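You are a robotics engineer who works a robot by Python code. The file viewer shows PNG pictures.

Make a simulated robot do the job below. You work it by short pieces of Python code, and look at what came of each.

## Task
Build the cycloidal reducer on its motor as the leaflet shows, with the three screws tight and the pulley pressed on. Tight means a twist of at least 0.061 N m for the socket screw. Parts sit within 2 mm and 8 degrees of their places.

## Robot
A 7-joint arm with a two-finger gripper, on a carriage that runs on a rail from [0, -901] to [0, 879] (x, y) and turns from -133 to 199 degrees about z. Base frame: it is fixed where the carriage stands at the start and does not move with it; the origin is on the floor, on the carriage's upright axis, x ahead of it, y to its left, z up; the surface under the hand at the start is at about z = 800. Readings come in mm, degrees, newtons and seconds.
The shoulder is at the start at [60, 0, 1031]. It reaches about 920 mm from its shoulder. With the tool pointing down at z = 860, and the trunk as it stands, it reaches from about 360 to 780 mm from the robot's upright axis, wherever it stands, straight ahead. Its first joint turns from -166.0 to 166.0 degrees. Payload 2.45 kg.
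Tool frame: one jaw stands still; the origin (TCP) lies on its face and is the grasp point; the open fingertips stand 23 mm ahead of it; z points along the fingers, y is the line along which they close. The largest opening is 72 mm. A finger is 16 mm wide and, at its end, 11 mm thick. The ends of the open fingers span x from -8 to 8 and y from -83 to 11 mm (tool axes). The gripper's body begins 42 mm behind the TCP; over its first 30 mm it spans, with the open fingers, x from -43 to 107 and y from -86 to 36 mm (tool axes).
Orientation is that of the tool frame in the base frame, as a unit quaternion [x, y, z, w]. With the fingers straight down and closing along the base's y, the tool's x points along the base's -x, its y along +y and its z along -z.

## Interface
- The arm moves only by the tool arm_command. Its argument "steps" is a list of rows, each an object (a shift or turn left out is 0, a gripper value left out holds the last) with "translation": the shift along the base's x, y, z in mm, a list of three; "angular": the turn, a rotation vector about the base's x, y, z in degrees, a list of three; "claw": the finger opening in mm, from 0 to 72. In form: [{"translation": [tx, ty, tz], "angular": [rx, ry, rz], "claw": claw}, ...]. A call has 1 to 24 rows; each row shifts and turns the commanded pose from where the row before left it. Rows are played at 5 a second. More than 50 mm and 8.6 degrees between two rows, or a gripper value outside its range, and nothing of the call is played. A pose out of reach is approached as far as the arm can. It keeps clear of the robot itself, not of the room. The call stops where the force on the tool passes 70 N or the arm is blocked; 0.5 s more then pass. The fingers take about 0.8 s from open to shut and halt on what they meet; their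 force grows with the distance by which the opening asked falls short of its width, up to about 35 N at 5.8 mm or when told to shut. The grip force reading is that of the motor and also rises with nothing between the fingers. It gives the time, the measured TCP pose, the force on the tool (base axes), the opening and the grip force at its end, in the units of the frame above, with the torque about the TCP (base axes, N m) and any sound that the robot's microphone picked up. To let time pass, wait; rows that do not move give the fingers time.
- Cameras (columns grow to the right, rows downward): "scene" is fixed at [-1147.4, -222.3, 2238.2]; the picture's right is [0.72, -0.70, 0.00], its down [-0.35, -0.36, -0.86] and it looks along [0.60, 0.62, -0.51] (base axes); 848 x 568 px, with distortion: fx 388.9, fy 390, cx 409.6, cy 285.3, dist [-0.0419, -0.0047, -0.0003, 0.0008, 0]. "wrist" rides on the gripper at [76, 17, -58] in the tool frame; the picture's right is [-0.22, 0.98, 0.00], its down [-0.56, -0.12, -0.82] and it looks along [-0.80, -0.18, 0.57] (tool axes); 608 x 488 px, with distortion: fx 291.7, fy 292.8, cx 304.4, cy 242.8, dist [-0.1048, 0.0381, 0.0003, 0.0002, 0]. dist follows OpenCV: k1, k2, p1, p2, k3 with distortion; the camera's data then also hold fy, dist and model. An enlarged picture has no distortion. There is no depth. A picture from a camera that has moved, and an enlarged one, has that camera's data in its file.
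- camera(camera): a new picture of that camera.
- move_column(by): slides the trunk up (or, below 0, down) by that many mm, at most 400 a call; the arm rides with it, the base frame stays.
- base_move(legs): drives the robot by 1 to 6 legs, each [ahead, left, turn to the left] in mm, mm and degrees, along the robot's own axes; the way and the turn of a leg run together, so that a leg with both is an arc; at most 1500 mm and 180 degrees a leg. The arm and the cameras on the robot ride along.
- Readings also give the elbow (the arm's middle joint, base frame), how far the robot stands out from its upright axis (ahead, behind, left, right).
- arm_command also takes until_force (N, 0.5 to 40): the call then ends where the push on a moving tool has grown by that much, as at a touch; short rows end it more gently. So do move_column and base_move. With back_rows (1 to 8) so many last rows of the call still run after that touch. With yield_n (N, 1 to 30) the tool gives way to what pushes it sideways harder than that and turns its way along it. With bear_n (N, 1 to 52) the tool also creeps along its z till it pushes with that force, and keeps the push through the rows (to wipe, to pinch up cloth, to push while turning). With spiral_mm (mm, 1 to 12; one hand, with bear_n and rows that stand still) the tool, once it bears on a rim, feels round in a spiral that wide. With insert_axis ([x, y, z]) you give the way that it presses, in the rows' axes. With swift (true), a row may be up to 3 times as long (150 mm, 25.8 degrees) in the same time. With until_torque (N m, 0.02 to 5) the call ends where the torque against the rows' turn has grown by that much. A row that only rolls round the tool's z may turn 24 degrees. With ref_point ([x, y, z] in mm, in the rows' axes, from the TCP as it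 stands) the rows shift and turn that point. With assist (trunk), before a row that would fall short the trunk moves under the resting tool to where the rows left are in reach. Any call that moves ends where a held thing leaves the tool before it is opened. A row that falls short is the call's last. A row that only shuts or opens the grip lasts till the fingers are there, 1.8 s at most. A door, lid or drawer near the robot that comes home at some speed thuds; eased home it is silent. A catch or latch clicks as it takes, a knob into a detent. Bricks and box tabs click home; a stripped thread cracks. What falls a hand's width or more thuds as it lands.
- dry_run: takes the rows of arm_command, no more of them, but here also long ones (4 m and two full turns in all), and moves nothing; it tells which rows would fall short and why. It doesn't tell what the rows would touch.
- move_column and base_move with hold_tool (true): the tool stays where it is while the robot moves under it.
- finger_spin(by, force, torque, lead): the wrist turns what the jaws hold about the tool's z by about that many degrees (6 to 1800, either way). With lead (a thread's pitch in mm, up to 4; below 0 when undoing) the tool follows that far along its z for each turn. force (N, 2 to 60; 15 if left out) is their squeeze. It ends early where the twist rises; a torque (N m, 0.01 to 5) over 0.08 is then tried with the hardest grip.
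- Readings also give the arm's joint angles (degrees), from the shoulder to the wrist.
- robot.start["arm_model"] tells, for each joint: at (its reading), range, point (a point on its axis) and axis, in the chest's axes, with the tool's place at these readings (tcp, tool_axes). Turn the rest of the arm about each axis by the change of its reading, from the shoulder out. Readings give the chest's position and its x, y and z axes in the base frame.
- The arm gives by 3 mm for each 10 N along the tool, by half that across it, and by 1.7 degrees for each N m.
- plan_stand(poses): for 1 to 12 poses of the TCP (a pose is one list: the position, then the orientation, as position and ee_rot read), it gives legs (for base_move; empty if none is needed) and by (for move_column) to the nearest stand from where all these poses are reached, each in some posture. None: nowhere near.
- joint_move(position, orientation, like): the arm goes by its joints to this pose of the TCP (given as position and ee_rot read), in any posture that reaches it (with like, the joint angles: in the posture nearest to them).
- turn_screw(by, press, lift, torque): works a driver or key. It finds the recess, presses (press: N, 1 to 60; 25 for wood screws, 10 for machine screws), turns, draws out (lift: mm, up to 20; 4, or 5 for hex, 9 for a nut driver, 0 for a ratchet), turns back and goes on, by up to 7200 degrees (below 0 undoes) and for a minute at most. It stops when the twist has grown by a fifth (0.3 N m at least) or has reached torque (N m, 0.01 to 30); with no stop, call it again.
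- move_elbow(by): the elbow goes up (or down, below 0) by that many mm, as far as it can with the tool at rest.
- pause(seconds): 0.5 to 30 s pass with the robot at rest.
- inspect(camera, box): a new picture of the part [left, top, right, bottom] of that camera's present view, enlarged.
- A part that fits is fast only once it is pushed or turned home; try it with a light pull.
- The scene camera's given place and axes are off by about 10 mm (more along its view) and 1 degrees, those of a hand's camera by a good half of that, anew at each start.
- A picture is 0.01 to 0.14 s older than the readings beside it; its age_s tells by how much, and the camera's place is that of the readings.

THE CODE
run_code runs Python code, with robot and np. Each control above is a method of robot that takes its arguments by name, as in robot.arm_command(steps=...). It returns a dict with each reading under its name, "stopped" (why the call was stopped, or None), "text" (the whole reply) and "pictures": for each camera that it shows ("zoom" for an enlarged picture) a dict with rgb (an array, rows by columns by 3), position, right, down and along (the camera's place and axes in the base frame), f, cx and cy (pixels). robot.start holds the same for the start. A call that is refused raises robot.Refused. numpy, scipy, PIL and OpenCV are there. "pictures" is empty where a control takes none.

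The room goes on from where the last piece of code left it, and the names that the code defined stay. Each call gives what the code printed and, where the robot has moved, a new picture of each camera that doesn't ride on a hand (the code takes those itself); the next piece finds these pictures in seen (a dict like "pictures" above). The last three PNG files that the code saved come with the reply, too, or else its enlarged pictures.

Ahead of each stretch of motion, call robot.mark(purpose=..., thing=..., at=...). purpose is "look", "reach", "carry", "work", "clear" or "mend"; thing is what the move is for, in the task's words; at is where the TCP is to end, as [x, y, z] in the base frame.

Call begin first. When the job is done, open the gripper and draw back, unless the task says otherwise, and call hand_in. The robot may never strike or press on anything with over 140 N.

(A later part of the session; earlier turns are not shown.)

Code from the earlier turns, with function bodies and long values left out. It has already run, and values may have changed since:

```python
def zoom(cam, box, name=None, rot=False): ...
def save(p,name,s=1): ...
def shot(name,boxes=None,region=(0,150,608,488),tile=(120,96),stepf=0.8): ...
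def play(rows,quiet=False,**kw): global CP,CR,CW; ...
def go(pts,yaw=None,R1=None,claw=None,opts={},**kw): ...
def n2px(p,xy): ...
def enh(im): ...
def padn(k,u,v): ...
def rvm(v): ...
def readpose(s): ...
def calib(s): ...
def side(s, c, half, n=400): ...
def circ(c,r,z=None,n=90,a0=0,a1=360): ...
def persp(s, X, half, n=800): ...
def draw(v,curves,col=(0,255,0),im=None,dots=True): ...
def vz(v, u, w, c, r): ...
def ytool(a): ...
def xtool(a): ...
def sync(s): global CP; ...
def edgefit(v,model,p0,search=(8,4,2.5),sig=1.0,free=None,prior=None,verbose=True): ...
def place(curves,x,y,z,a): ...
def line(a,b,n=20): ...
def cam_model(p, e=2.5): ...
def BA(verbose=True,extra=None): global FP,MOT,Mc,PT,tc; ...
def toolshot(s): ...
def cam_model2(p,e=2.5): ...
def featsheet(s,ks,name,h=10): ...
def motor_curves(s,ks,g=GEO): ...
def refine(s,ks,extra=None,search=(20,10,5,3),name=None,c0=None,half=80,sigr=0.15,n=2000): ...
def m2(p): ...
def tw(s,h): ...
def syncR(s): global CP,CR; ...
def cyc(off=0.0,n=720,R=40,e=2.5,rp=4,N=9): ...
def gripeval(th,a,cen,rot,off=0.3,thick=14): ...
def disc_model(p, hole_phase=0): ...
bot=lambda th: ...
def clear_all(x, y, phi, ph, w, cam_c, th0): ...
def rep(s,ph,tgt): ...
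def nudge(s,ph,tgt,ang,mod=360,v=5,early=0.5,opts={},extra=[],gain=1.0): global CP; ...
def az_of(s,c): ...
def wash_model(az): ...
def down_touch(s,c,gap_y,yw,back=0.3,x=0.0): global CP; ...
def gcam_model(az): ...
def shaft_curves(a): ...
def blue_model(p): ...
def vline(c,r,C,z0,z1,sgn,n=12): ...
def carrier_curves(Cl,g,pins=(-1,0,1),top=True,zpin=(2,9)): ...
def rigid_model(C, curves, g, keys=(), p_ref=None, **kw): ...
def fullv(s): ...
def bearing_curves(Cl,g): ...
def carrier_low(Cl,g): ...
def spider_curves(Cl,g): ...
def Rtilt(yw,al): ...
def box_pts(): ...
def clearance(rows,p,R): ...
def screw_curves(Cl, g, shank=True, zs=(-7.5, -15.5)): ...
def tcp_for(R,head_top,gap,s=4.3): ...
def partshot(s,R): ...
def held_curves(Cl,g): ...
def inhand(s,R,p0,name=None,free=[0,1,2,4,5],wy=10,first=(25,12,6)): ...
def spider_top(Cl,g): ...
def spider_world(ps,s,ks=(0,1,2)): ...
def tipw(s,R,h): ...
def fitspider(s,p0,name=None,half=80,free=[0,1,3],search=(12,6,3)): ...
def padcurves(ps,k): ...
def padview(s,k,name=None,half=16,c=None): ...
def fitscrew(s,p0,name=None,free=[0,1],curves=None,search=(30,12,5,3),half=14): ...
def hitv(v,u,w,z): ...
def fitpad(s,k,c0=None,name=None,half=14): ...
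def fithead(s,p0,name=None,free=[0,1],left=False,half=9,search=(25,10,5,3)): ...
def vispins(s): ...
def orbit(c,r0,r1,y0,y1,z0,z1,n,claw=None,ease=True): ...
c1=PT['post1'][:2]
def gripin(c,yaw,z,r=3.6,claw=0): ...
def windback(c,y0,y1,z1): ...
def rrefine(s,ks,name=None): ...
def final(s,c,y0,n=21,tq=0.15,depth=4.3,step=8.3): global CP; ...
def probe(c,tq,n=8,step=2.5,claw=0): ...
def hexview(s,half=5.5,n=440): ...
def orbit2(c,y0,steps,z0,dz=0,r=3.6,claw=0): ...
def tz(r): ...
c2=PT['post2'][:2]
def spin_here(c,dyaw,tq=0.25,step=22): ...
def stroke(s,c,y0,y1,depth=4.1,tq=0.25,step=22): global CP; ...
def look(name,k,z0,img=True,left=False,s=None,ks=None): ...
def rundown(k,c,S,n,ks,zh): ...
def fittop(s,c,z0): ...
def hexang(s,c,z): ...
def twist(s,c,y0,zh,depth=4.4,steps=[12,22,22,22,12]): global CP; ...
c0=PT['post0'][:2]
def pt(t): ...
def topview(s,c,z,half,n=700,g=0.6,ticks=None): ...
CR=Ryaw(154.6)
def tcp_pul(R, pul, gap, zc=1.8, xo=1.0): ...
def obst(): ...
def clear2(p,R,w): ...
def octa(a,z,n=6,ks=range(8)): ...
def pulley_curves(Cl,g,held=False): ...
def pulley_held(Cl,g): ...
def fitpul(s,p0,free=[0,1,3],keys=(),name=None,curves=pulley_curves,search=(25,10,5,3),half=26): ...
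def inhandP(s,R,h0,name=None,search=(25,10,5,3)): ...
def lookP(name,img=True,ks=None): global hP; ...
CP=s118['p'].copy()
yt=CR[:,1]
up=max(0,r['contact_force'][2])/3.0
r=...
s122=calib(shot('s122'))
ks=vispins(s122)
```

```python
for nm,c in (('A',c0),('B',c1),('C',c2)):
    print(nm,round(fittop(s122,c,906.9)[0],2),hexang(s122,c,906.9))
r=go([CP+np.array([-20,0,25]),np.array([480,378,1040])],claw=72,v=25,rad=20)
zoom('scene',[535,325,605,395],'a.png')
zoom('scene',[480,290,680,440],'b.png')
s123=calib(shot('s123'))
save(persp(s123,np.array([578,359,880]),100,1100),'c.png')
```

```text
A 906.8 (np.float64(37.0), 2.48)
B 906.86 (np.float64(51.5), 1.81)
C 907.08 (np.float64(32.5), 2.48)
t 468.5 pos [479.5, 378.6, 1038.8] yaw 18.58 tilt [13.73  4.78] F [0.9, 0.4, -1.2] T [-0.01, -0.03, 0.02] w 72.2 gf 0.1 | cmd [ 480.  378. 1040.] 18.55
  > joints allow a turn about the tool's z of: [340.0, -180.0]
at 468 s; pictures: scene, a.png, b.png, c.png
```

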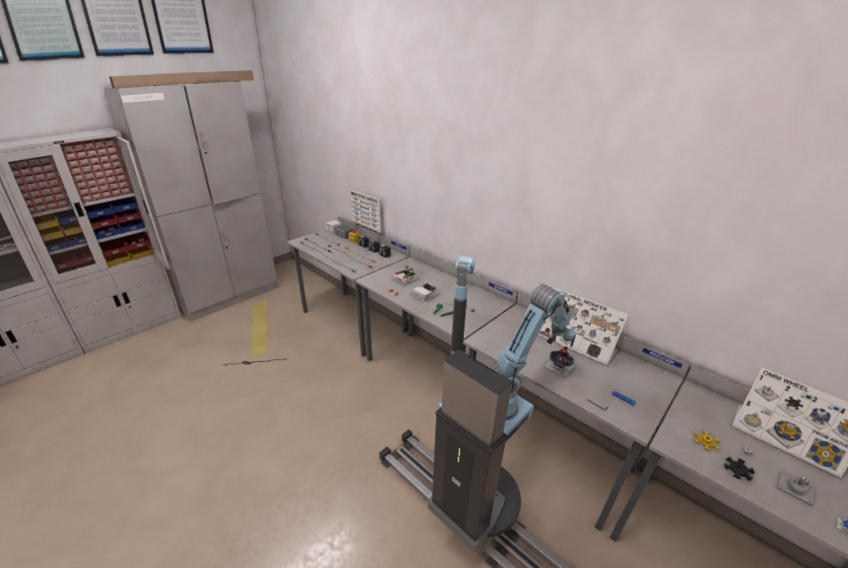

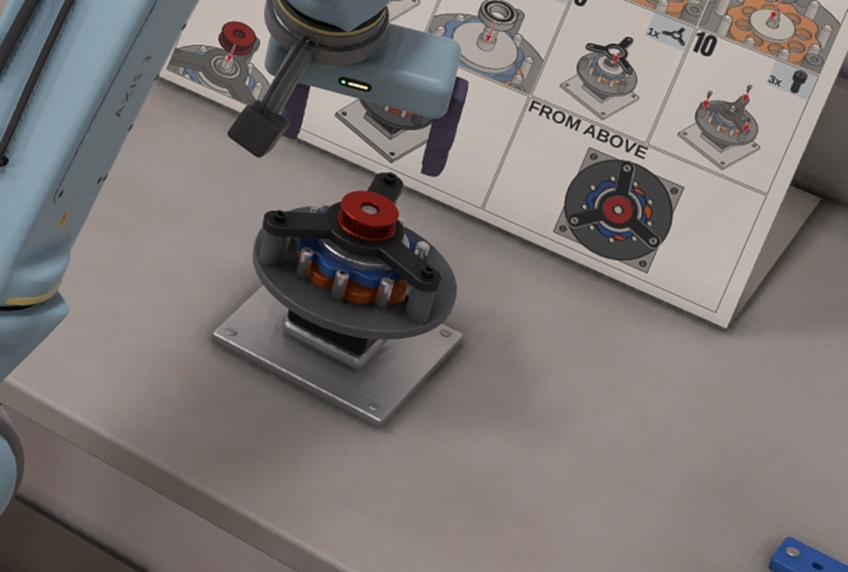

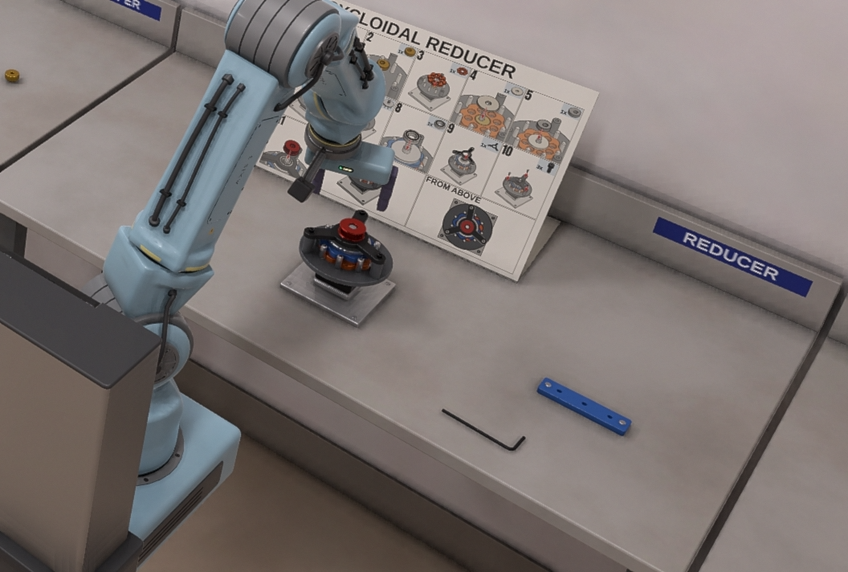

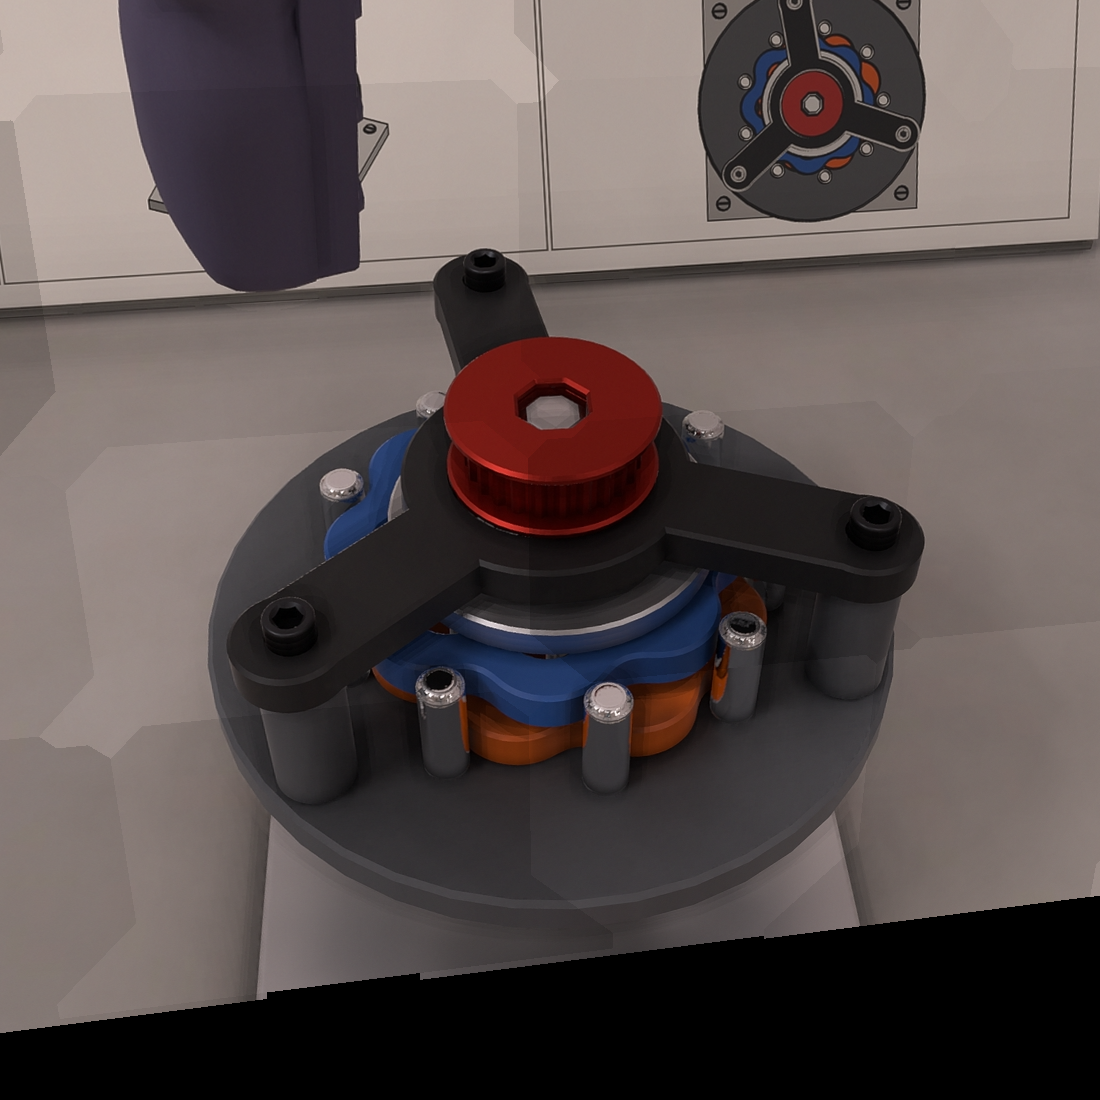

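Request:
hand_in()

```text
Handed in.
```

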